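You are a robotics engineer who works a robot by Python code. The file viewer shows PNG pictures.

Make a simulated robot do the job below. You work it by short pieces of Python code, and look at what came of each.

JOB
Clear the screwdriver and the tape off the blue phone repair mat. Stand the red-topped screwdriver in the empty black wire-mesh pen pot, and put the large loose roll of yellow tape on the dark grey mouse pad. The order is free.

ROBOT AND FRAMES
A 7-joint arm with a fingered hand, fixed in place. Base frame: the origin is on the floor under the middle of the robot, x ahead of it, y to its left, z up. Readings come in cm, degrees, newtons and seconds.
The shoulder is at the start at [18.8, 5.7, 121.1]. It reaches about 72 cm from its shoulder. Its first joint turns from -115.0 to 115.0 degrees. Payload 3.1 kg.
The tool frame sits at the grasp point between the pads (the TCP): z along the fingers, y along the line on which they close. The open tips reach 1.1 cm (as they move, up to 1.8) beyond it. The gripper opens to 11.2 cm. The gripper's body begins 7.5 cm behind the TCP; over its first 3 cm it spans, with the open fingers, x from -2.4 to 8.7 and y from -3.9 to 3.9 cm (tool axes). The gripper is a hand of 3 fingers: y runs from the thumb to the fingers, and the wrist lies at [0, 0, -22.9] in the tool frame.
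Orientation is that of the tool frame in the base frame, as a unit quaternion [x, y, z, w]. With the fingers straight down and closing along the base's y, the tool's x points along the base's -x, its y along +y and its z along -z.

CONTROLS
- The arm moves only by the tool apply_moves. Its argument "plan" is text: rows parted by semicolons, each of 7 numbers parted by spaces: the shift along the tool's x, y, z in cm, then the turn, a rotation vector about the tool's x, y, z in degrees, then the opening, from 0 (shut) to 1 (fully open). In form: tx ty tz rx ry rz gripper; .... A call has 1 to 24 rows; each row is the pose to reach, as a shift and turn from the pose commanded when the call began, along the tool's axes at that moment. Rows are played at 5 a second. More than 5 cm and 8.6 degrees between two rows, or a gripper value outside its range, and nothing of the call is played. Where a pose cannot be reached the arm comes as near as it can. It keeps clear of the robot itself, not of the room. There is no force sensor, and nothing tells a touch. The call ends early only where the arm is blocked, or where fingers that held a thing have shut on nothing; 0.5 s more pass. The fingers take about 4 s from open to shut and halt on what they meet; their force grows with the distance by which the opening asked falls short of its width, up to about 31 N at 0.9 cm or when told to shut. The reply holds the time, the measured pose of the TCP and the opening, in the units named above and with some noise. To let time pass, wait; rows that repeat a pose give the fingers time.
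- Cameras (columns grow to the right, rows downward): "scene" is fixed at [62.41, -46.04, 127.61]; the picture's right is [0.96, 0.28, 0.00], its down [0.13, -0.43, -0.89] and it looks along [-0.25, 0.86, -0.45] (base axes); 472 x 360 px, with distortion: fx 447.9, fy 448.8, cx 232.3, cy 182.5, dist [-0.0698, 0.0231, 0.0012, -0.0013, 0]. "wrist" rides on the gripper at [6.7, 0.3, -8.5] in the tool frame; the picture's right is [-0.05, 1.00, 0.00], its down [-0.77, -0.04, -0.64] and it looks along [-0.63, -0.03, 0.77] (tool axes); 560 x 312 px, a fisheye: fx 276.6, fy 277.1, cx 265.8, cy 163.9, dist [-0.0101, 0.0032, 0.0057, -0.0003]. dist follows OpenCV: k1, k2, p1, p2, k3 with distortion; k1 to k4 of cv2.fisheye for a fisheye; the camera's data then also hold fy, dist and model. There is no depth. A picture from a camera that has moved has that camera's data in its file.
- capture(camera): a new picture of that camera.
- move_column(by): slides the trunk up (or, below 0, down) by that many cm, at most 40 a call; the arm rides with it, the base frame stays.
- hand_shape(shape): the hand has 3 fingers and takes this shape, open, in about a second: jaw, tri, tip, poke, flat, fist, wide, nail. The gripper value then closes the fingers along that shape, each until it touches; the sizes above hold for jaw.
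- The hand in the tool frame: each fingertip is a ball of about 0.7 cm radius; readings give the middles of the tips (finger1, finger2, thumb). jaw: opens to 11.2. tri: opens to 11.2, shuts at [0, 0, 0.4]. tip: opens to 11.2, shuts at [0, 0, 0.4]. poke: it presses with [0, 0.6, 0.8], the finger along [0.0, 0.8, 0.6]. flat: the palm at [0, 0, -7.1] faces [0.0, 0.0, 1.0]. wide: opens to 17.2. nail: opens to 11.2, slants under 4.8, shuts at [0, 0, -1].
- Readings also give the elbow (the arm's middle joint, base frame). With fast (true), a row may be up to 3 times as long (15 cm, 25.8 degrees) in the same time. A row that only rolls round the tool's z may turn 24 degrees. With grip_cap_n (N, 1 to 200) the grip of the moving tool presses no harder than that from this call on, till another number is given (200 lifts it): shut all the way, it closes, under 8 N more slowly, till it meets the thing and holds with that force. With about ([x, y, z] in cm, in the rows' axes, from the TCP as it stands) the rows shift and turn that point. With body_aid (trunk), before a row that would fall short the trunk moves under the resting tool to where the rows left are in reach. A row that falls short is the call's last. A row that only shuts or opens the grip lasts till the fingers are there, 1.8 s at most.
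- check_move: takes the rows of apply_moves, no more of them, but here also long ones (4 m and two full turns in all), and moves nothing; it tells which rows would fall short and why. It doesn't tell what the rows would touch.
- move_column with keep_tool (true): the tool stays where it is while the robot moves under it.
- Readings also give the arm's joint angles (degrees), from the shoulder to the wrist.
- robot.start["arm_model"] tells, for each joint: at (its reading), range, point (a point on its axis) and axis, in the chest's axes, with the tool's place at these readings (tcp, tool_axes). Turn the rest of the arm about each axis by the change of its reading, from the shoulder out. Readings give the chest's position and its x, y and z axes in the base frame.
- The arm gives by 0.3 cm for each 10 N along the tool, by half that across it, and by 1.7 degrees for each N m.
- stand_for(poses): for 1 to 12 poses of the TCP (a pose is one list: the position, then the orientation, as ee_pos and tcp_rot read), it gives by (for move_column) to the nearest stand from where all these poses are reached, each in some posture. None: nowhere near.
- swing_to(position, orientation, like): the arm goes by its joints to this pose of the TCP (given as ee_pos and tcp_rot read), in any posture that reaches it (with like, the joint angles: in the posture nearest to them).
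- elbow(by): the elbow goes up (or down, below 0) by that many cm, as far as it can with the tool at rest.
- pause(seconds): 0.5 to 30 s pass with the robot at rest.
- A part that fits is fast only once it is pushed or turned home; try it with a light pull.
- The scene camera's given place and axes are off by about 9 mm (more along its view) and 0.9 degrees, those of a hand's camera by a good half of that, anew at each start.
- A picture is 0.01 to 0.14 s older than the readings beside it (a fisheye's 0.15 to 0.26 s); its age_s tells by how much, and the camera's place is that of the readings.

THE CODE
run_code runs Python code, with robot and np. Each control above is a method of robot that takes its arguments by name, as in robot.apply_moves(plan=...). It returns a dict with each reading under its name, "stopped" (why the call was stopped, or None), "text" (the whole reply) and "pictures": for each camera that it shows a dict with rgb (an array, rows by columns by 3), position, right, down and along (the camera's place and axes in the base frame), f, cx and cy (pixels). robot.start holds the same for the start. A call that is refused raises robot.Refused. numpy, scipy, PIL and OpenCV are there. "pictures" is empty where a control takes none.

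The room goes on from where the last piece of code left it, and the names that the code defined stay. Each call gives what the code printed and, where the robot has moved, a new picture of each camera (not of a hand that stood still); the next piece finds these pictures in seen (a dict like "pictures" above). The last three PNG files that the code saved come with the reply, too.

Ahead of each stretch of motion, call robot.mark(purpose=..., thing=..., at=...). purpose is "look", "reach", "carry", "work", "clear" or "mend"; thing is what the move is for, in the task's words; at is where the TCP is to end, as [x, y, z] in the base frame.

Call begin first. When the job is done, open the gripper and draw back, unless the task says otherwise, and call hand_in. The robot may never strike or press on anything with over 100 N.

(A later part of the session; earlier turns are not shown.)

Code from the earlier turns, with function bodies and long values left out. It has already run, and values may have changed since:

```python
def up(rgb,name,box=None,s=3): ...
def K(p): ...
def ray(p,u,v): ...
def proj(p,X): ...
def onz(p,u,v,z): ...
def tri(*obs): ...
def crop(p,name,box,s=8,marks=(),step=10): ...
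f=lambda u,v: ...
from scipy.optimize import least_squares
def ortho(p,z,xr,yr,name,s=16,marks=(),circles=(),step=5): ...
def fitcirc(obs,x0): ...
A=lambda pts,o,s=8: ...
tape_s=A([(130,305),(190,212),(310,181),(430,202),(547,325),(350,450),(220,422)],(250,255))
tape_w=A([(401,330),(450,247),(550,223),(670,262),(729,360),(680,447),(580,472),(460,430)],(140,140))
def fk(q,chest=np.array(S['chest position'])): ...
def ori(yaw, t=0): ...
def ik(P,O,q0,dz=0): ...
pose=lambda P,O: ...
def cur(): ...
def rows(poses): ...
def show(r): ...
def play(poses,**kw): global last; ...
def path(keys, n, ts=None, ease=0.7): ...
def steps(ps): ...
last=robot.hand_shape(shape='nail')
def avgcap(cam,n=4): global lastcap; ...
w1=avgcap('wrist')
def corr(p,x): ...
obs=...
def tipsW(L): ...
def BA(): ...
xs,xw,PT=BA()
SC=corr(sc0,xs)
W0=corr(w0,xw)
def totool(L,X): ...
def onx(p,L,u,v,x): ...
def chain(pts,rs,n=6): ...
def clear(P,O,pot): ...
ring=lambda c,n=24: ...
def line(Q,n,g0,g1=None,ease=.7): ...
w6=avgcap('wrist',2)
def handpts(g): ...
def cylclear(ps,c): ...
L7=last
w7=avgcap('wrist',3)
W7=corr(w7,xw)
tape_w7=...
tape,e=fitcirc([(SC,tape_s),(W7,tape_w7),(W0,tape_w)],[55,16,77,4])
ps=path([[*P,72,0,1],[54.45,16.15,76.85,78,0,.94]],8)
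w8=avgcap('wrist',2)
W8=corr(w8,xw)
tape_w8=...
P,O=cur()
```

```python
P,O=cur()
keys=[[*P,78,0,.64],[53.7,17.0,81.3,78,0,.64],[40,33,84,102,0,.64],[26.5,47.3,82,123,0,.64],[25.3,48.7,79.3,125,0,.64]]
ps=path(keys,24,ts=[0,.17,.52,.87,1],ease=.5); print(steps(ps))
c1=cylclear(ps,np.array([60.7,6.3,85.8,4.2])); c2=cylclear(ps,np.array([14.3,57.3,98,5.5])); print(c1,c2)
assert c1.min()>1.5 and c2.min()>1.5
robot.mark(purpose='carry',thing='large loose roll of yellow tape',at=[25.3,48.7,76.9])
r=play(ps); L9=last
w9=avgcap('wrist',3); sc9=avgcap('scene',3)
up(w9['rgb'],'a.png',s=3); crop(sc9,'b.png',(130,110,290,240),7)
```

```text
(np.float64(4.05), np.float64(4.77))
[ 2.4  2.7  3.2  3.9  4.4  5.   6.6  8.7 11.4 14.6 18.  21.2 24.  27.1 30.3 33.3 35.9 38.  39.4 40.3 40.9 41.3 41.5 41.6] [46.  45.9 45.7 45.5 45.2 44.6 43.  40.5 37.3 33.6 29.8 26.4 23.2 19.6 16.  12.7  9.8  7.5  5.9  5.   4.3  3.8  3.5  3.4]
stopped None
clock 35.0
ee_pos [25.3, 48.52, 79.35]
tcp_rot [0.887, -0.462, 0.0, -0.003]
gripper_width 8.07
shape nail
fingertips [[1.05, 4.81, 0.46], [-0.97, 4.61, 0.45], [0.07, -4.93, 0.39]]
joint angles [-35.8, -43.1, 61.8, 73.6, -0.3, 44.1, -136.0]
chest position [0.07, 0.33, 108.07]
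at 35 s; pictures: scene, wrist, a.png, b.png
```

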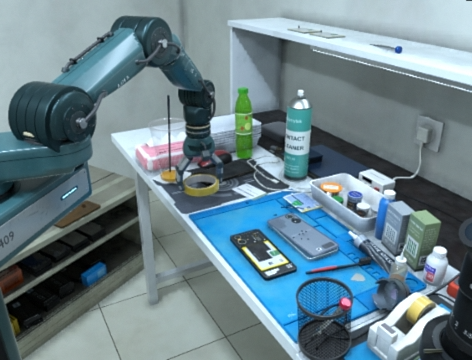

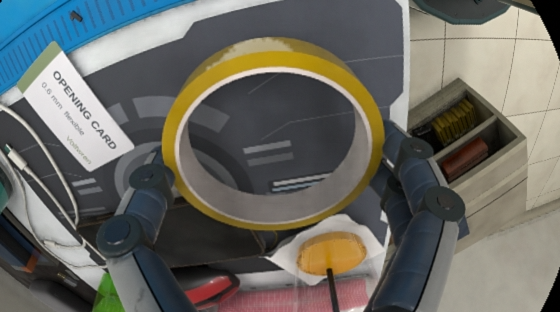

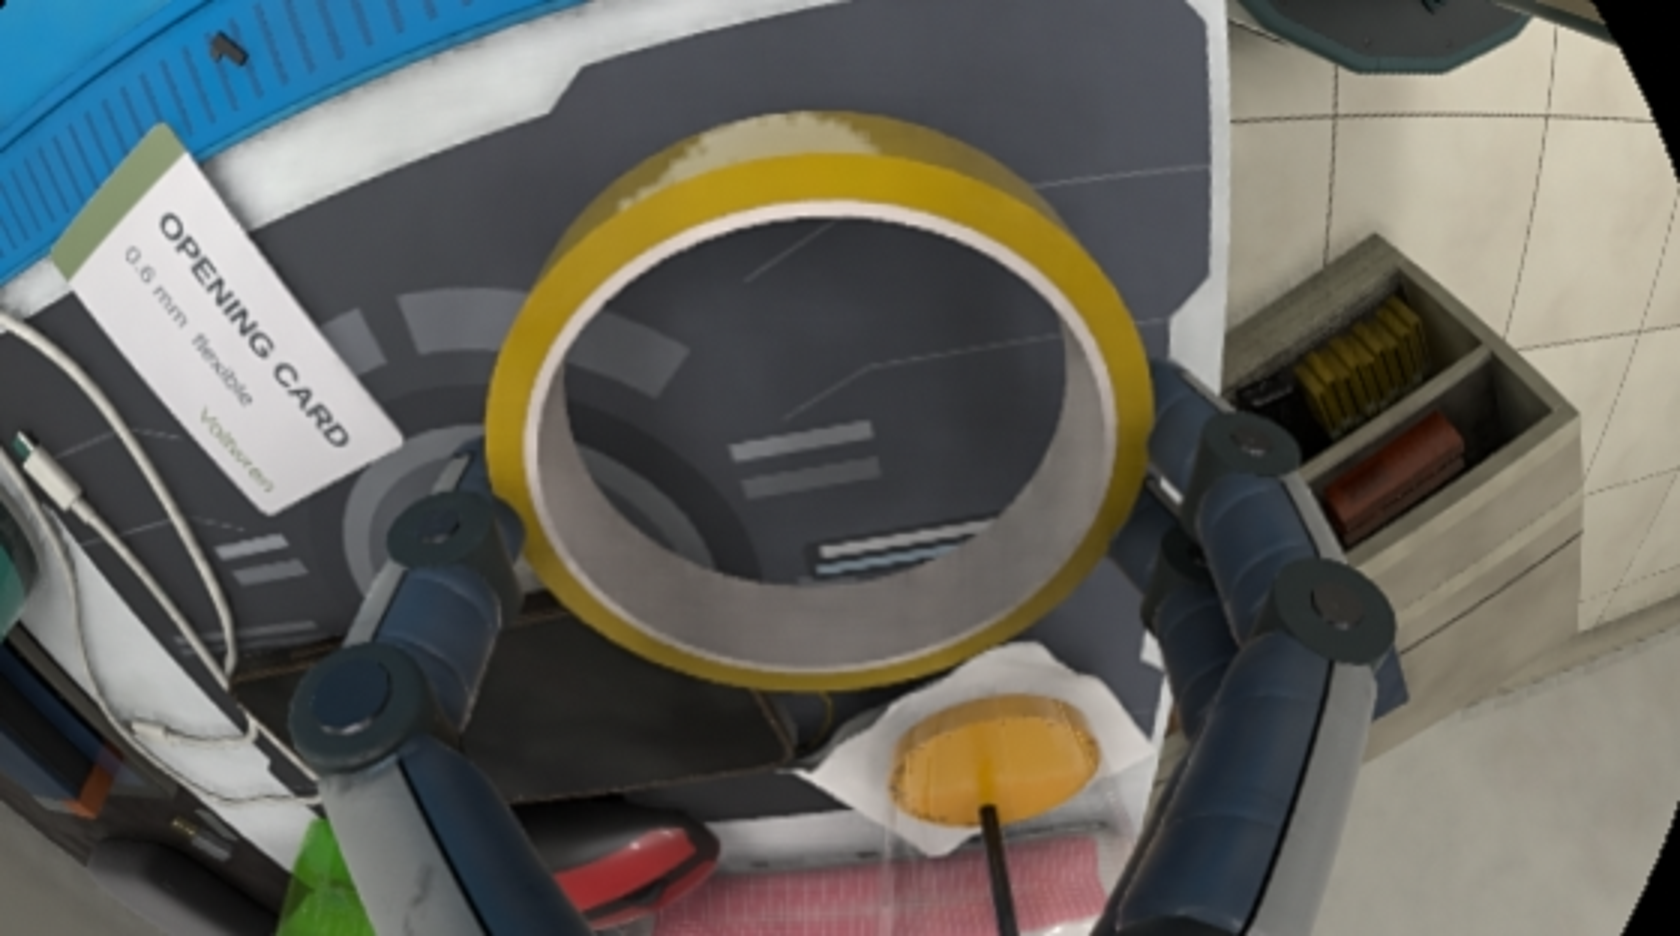

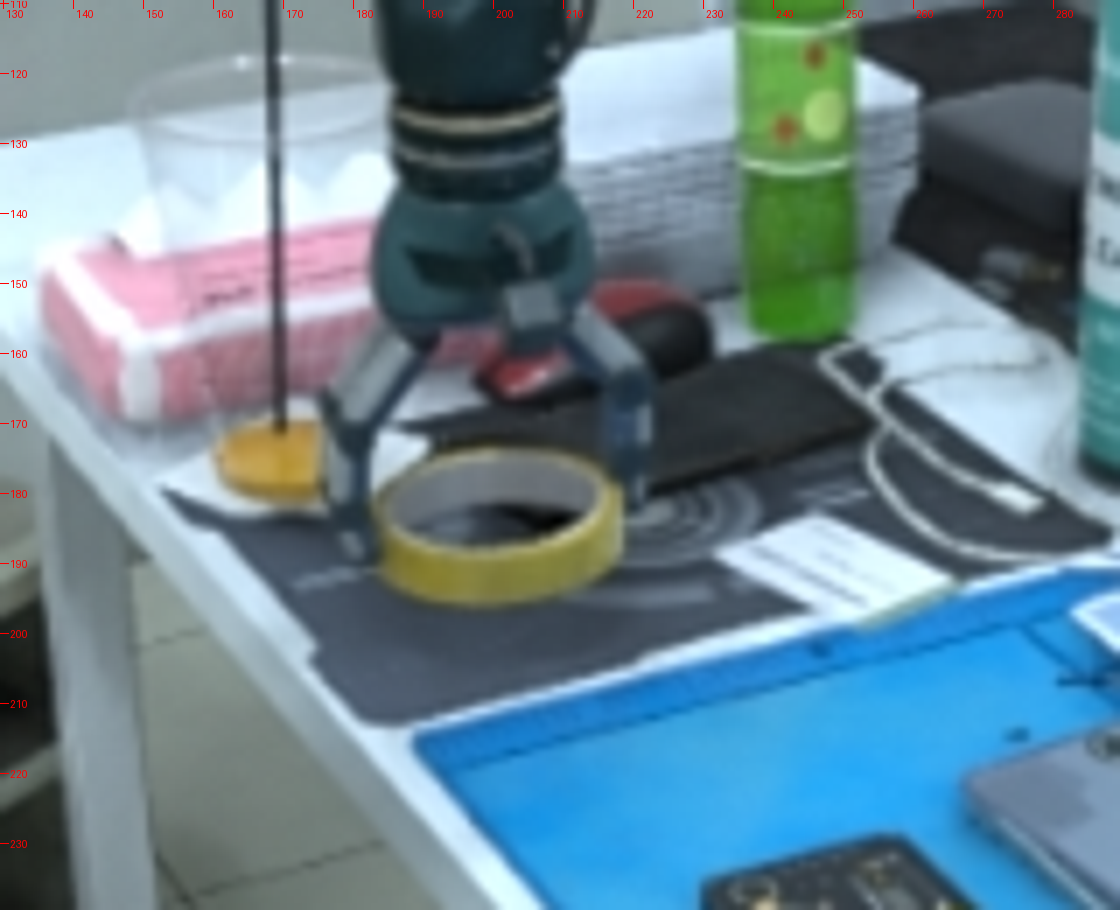

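```python
W9=corr(w9,xw); W1=corr(w1,xw); zs=[]
for n,uv in (('lineend',(745,281)),('notch',(583,67)),('card',(404,440))):
    X,e=tri((W9,*f(*uv)),(W1,*obs[n]['w1'])); print(n,X,e); zs.append(X[2])
zpad=float(np.clip(np.median(zs),75.1,75.45))
r=play(line([25.3,48.7,76.89+(zpad-75.28)-.1],5,.64))
w10=avgcap('wrist',2); up(w10['rgb'],'a.png',s=3); crop(avgcap('scene',2),'b.png',(130,110,290,240),7)
```

```text
lineend [27.18 48.1  75.42] [0.06, 0.06]
notch [31.31 46.18 75.33] [0.01, 0.01]
card [31.47 54.09 76.04] [0.02, 0.02]
stopped None
clock 36.3
ee_pos [25.47, 48.87, 76.94]
tcp_rot [0.887, -0.462, 0.0, -0.003]
gripper_width 8.07
shape nail
fingertips [[1.05, 4.81, 0.46], [-0.97, 4.61, 0.45], [0.07, -4.93, 0.39]]
joint angles [-36.9, -41.7, 66.3, 71.1, -0.3, 42.1, -136.3]
chest position [0.07, 0.34, 108.07]
at 36 s; pictures: scene, wrist, a.png, b.png
```

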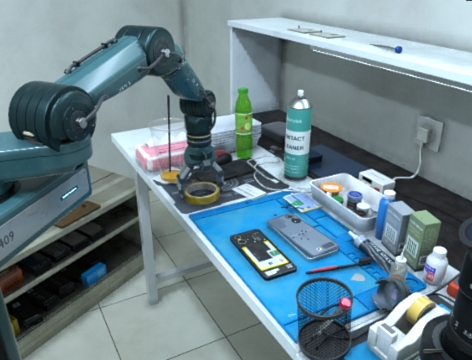

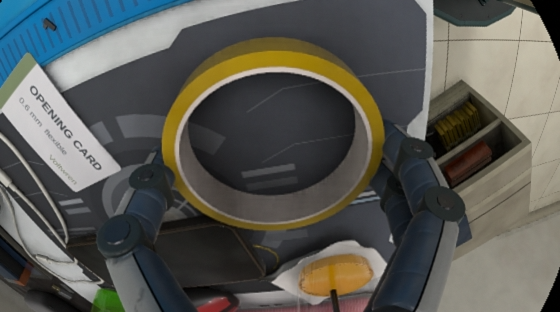

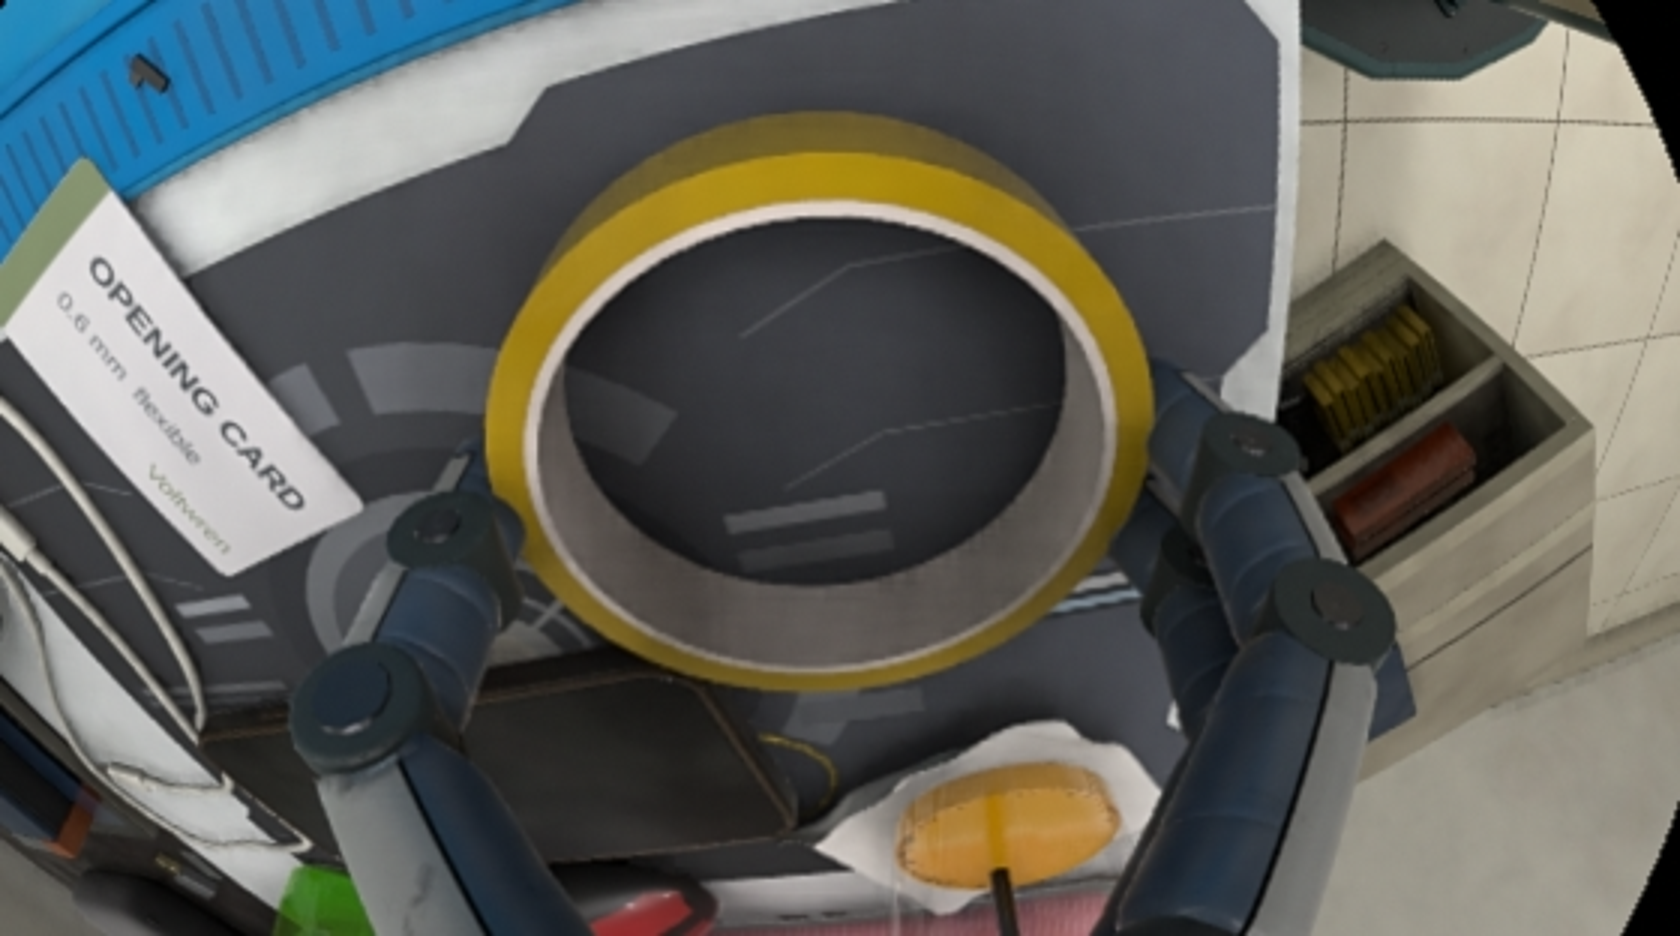

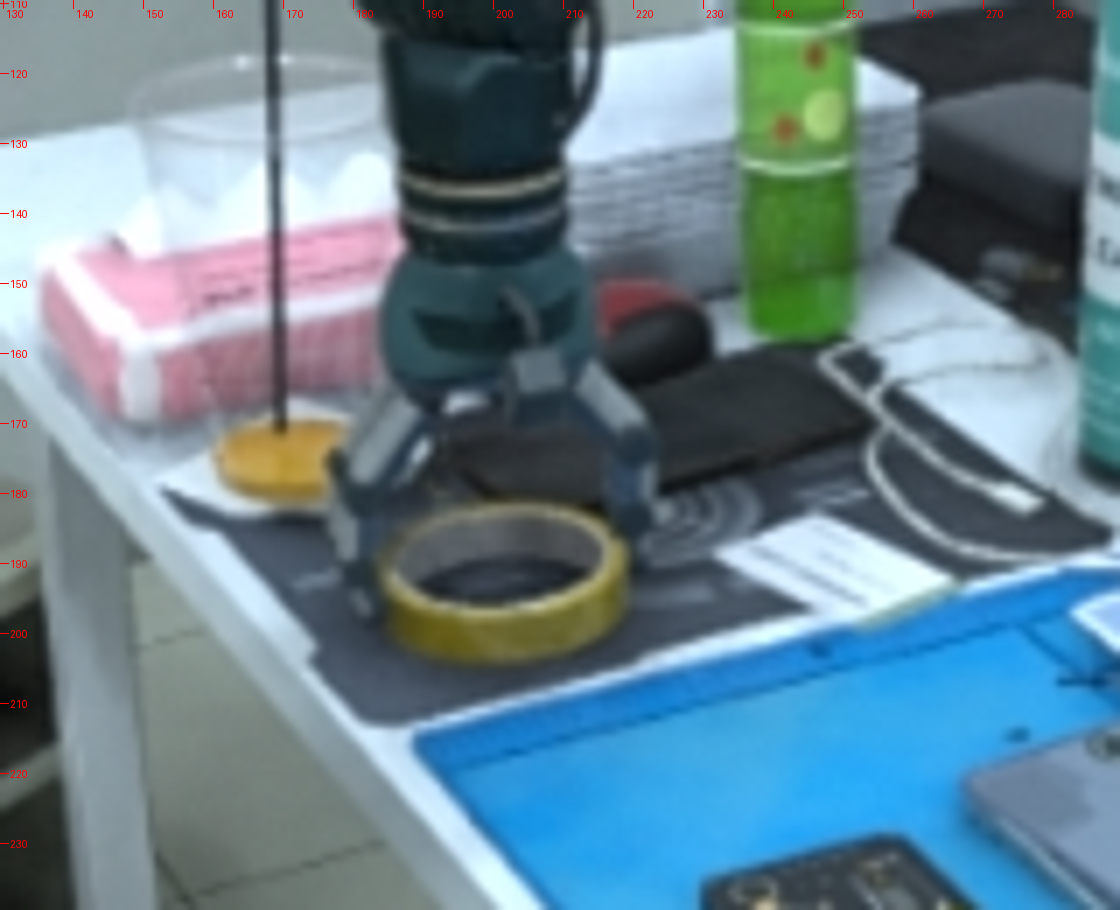

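```python
P,O=cur(); Q=P-[0,0,.15]
robot.mark(purpose='clear',thing='large loose roll of yellow tape',at=[27,41,95])
ps=[(Q,O,.64),(Q,O,1)]+path([[*Q,125,0,1],[Q[0],Q[1]-.3,82,125,0,1],[27,41,95,125,0,1]],11,ts=[0,.35,1])
print(steps(ps)); r=play(ps)
w11=avgcap('wrist',2); sc11=avgcap('scene',4)
up(sc11['rgb'],'a.png',s=3); up(w11['rgb'],'b.png',s=2); crop(sc11,'c.png',(270,255,390,360),8)
print('cap',tri((corr(w6,xw),*f(814,483)),(corr(sc11,xs),344.5,303.3)),'tip',tri((corr(w6,xw),*f(972,857)),(corr(sc11,xs),304,346)))
```

```text
(np.float64(2.79), np.float64(0.34))
stopped None
clock 40.4
ee_pos [26.85, 40.96, 95.04]
tcp_rot [0.887, -0.461, 0.0, 0.001]
gripper_width 11.12
shape nail
fingertips [[1.01, 6.26, 0.46], [-0.99, 6.32, 0.44], [0.05, -6.37, 0.24]]
joint angles [-24.8, -52.1, 29.3, 91.7, 0.0, 58.9, -138.1]
chest position [0.02, 0.25, 108.12]
cap (array([63.37,  4.54, 86.42]), [0.06, 0.06]) tip (array([58.29,  5.55, 75.91]), [0.09, 0.09])
at 40 s; pictures: scene, wrist, a.png, b.png, c.png
```

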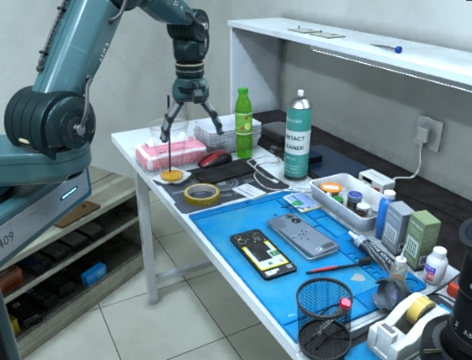

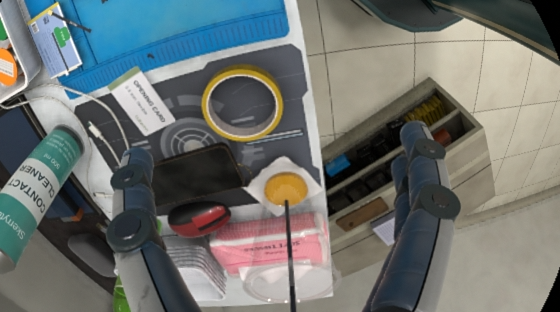

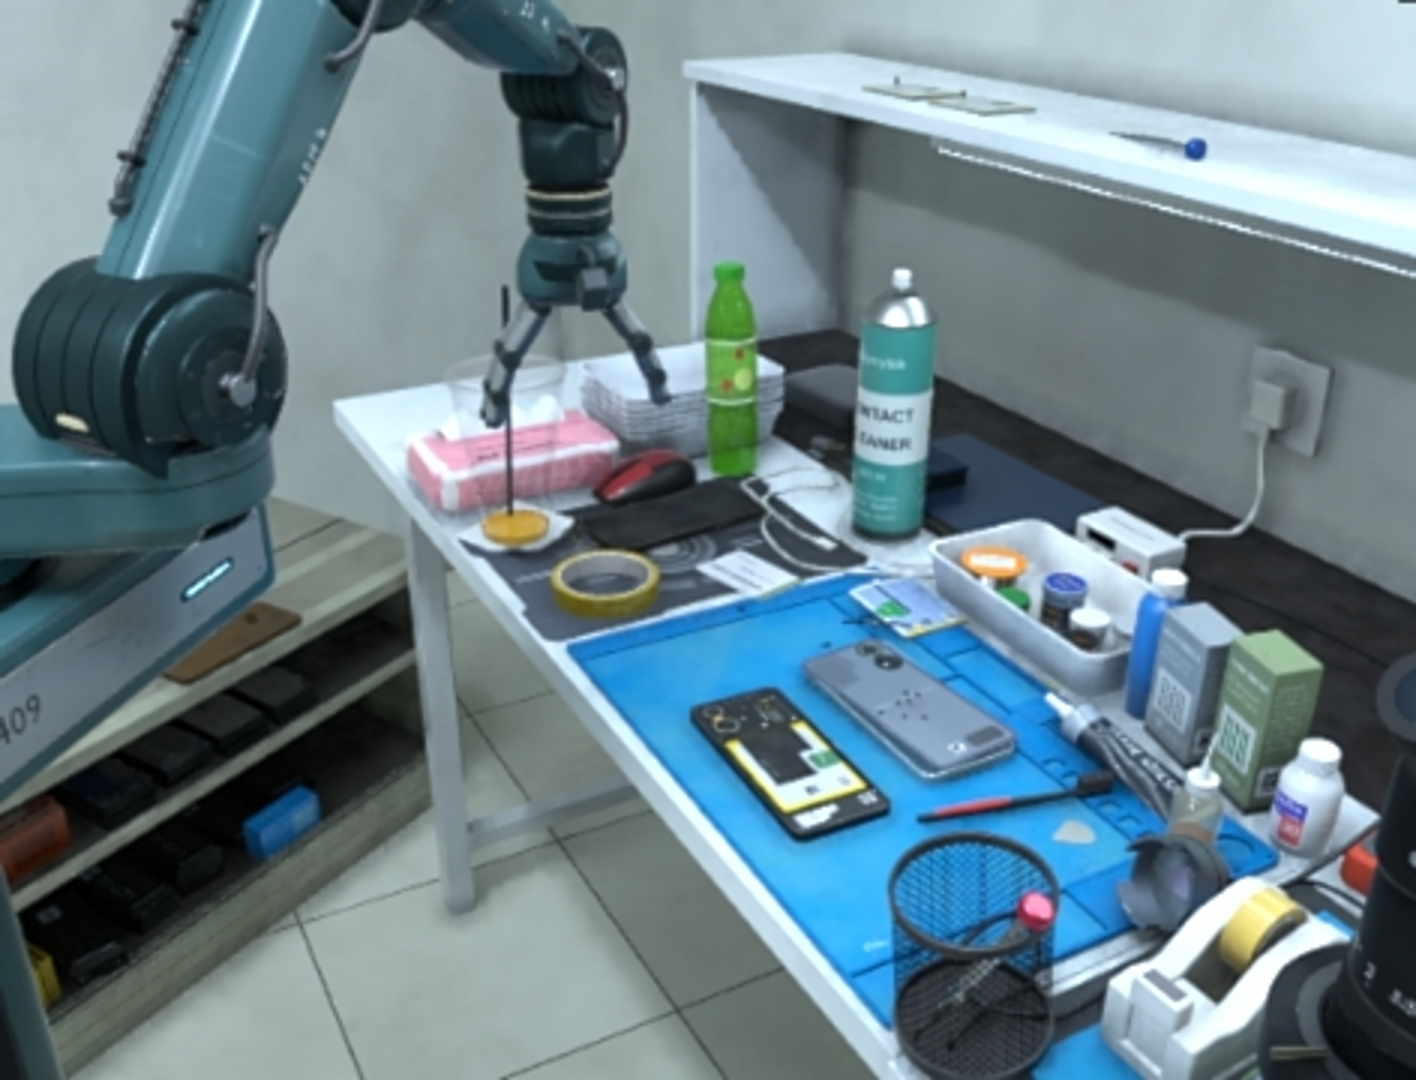

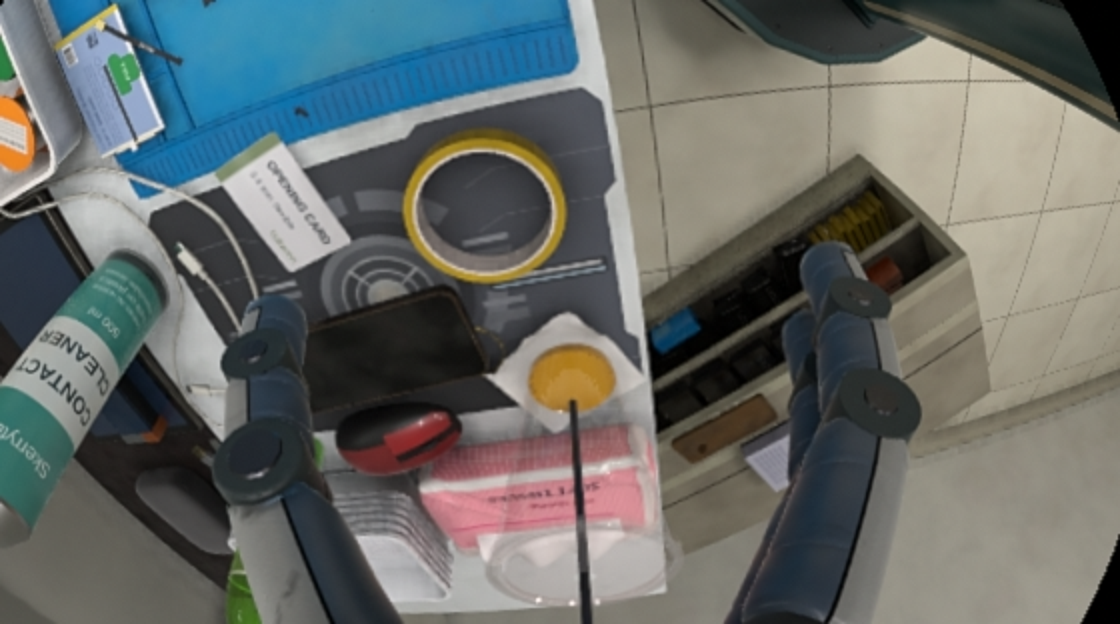

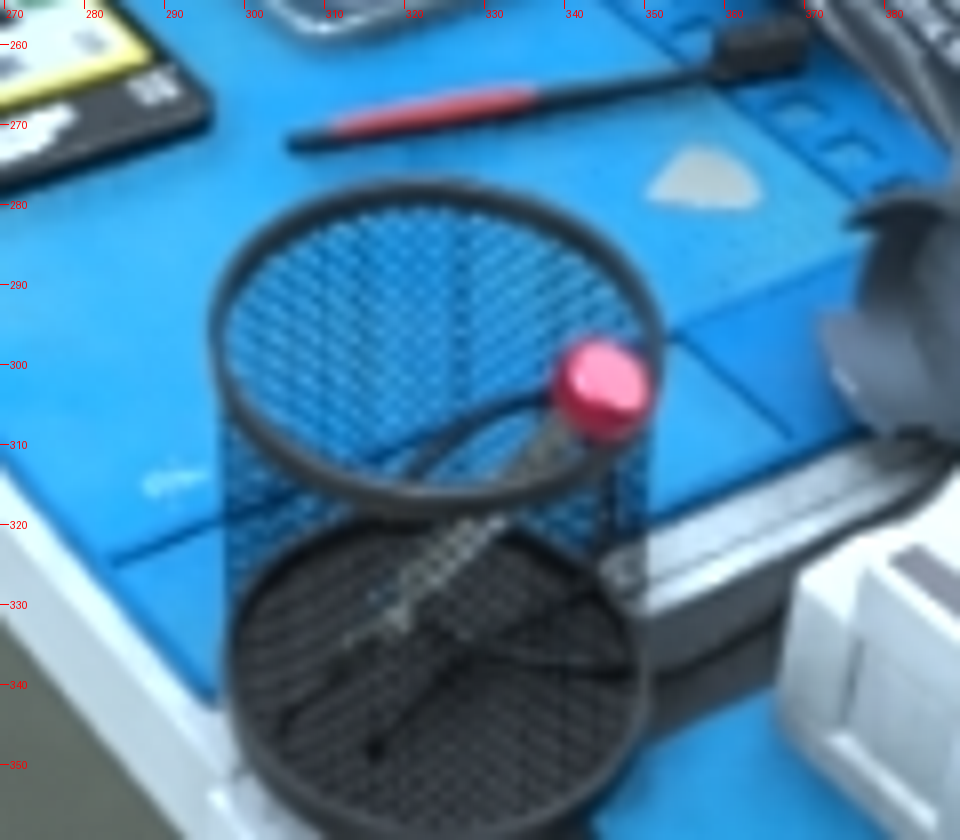

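Request:
hand_in()

```text
Handed in.
```

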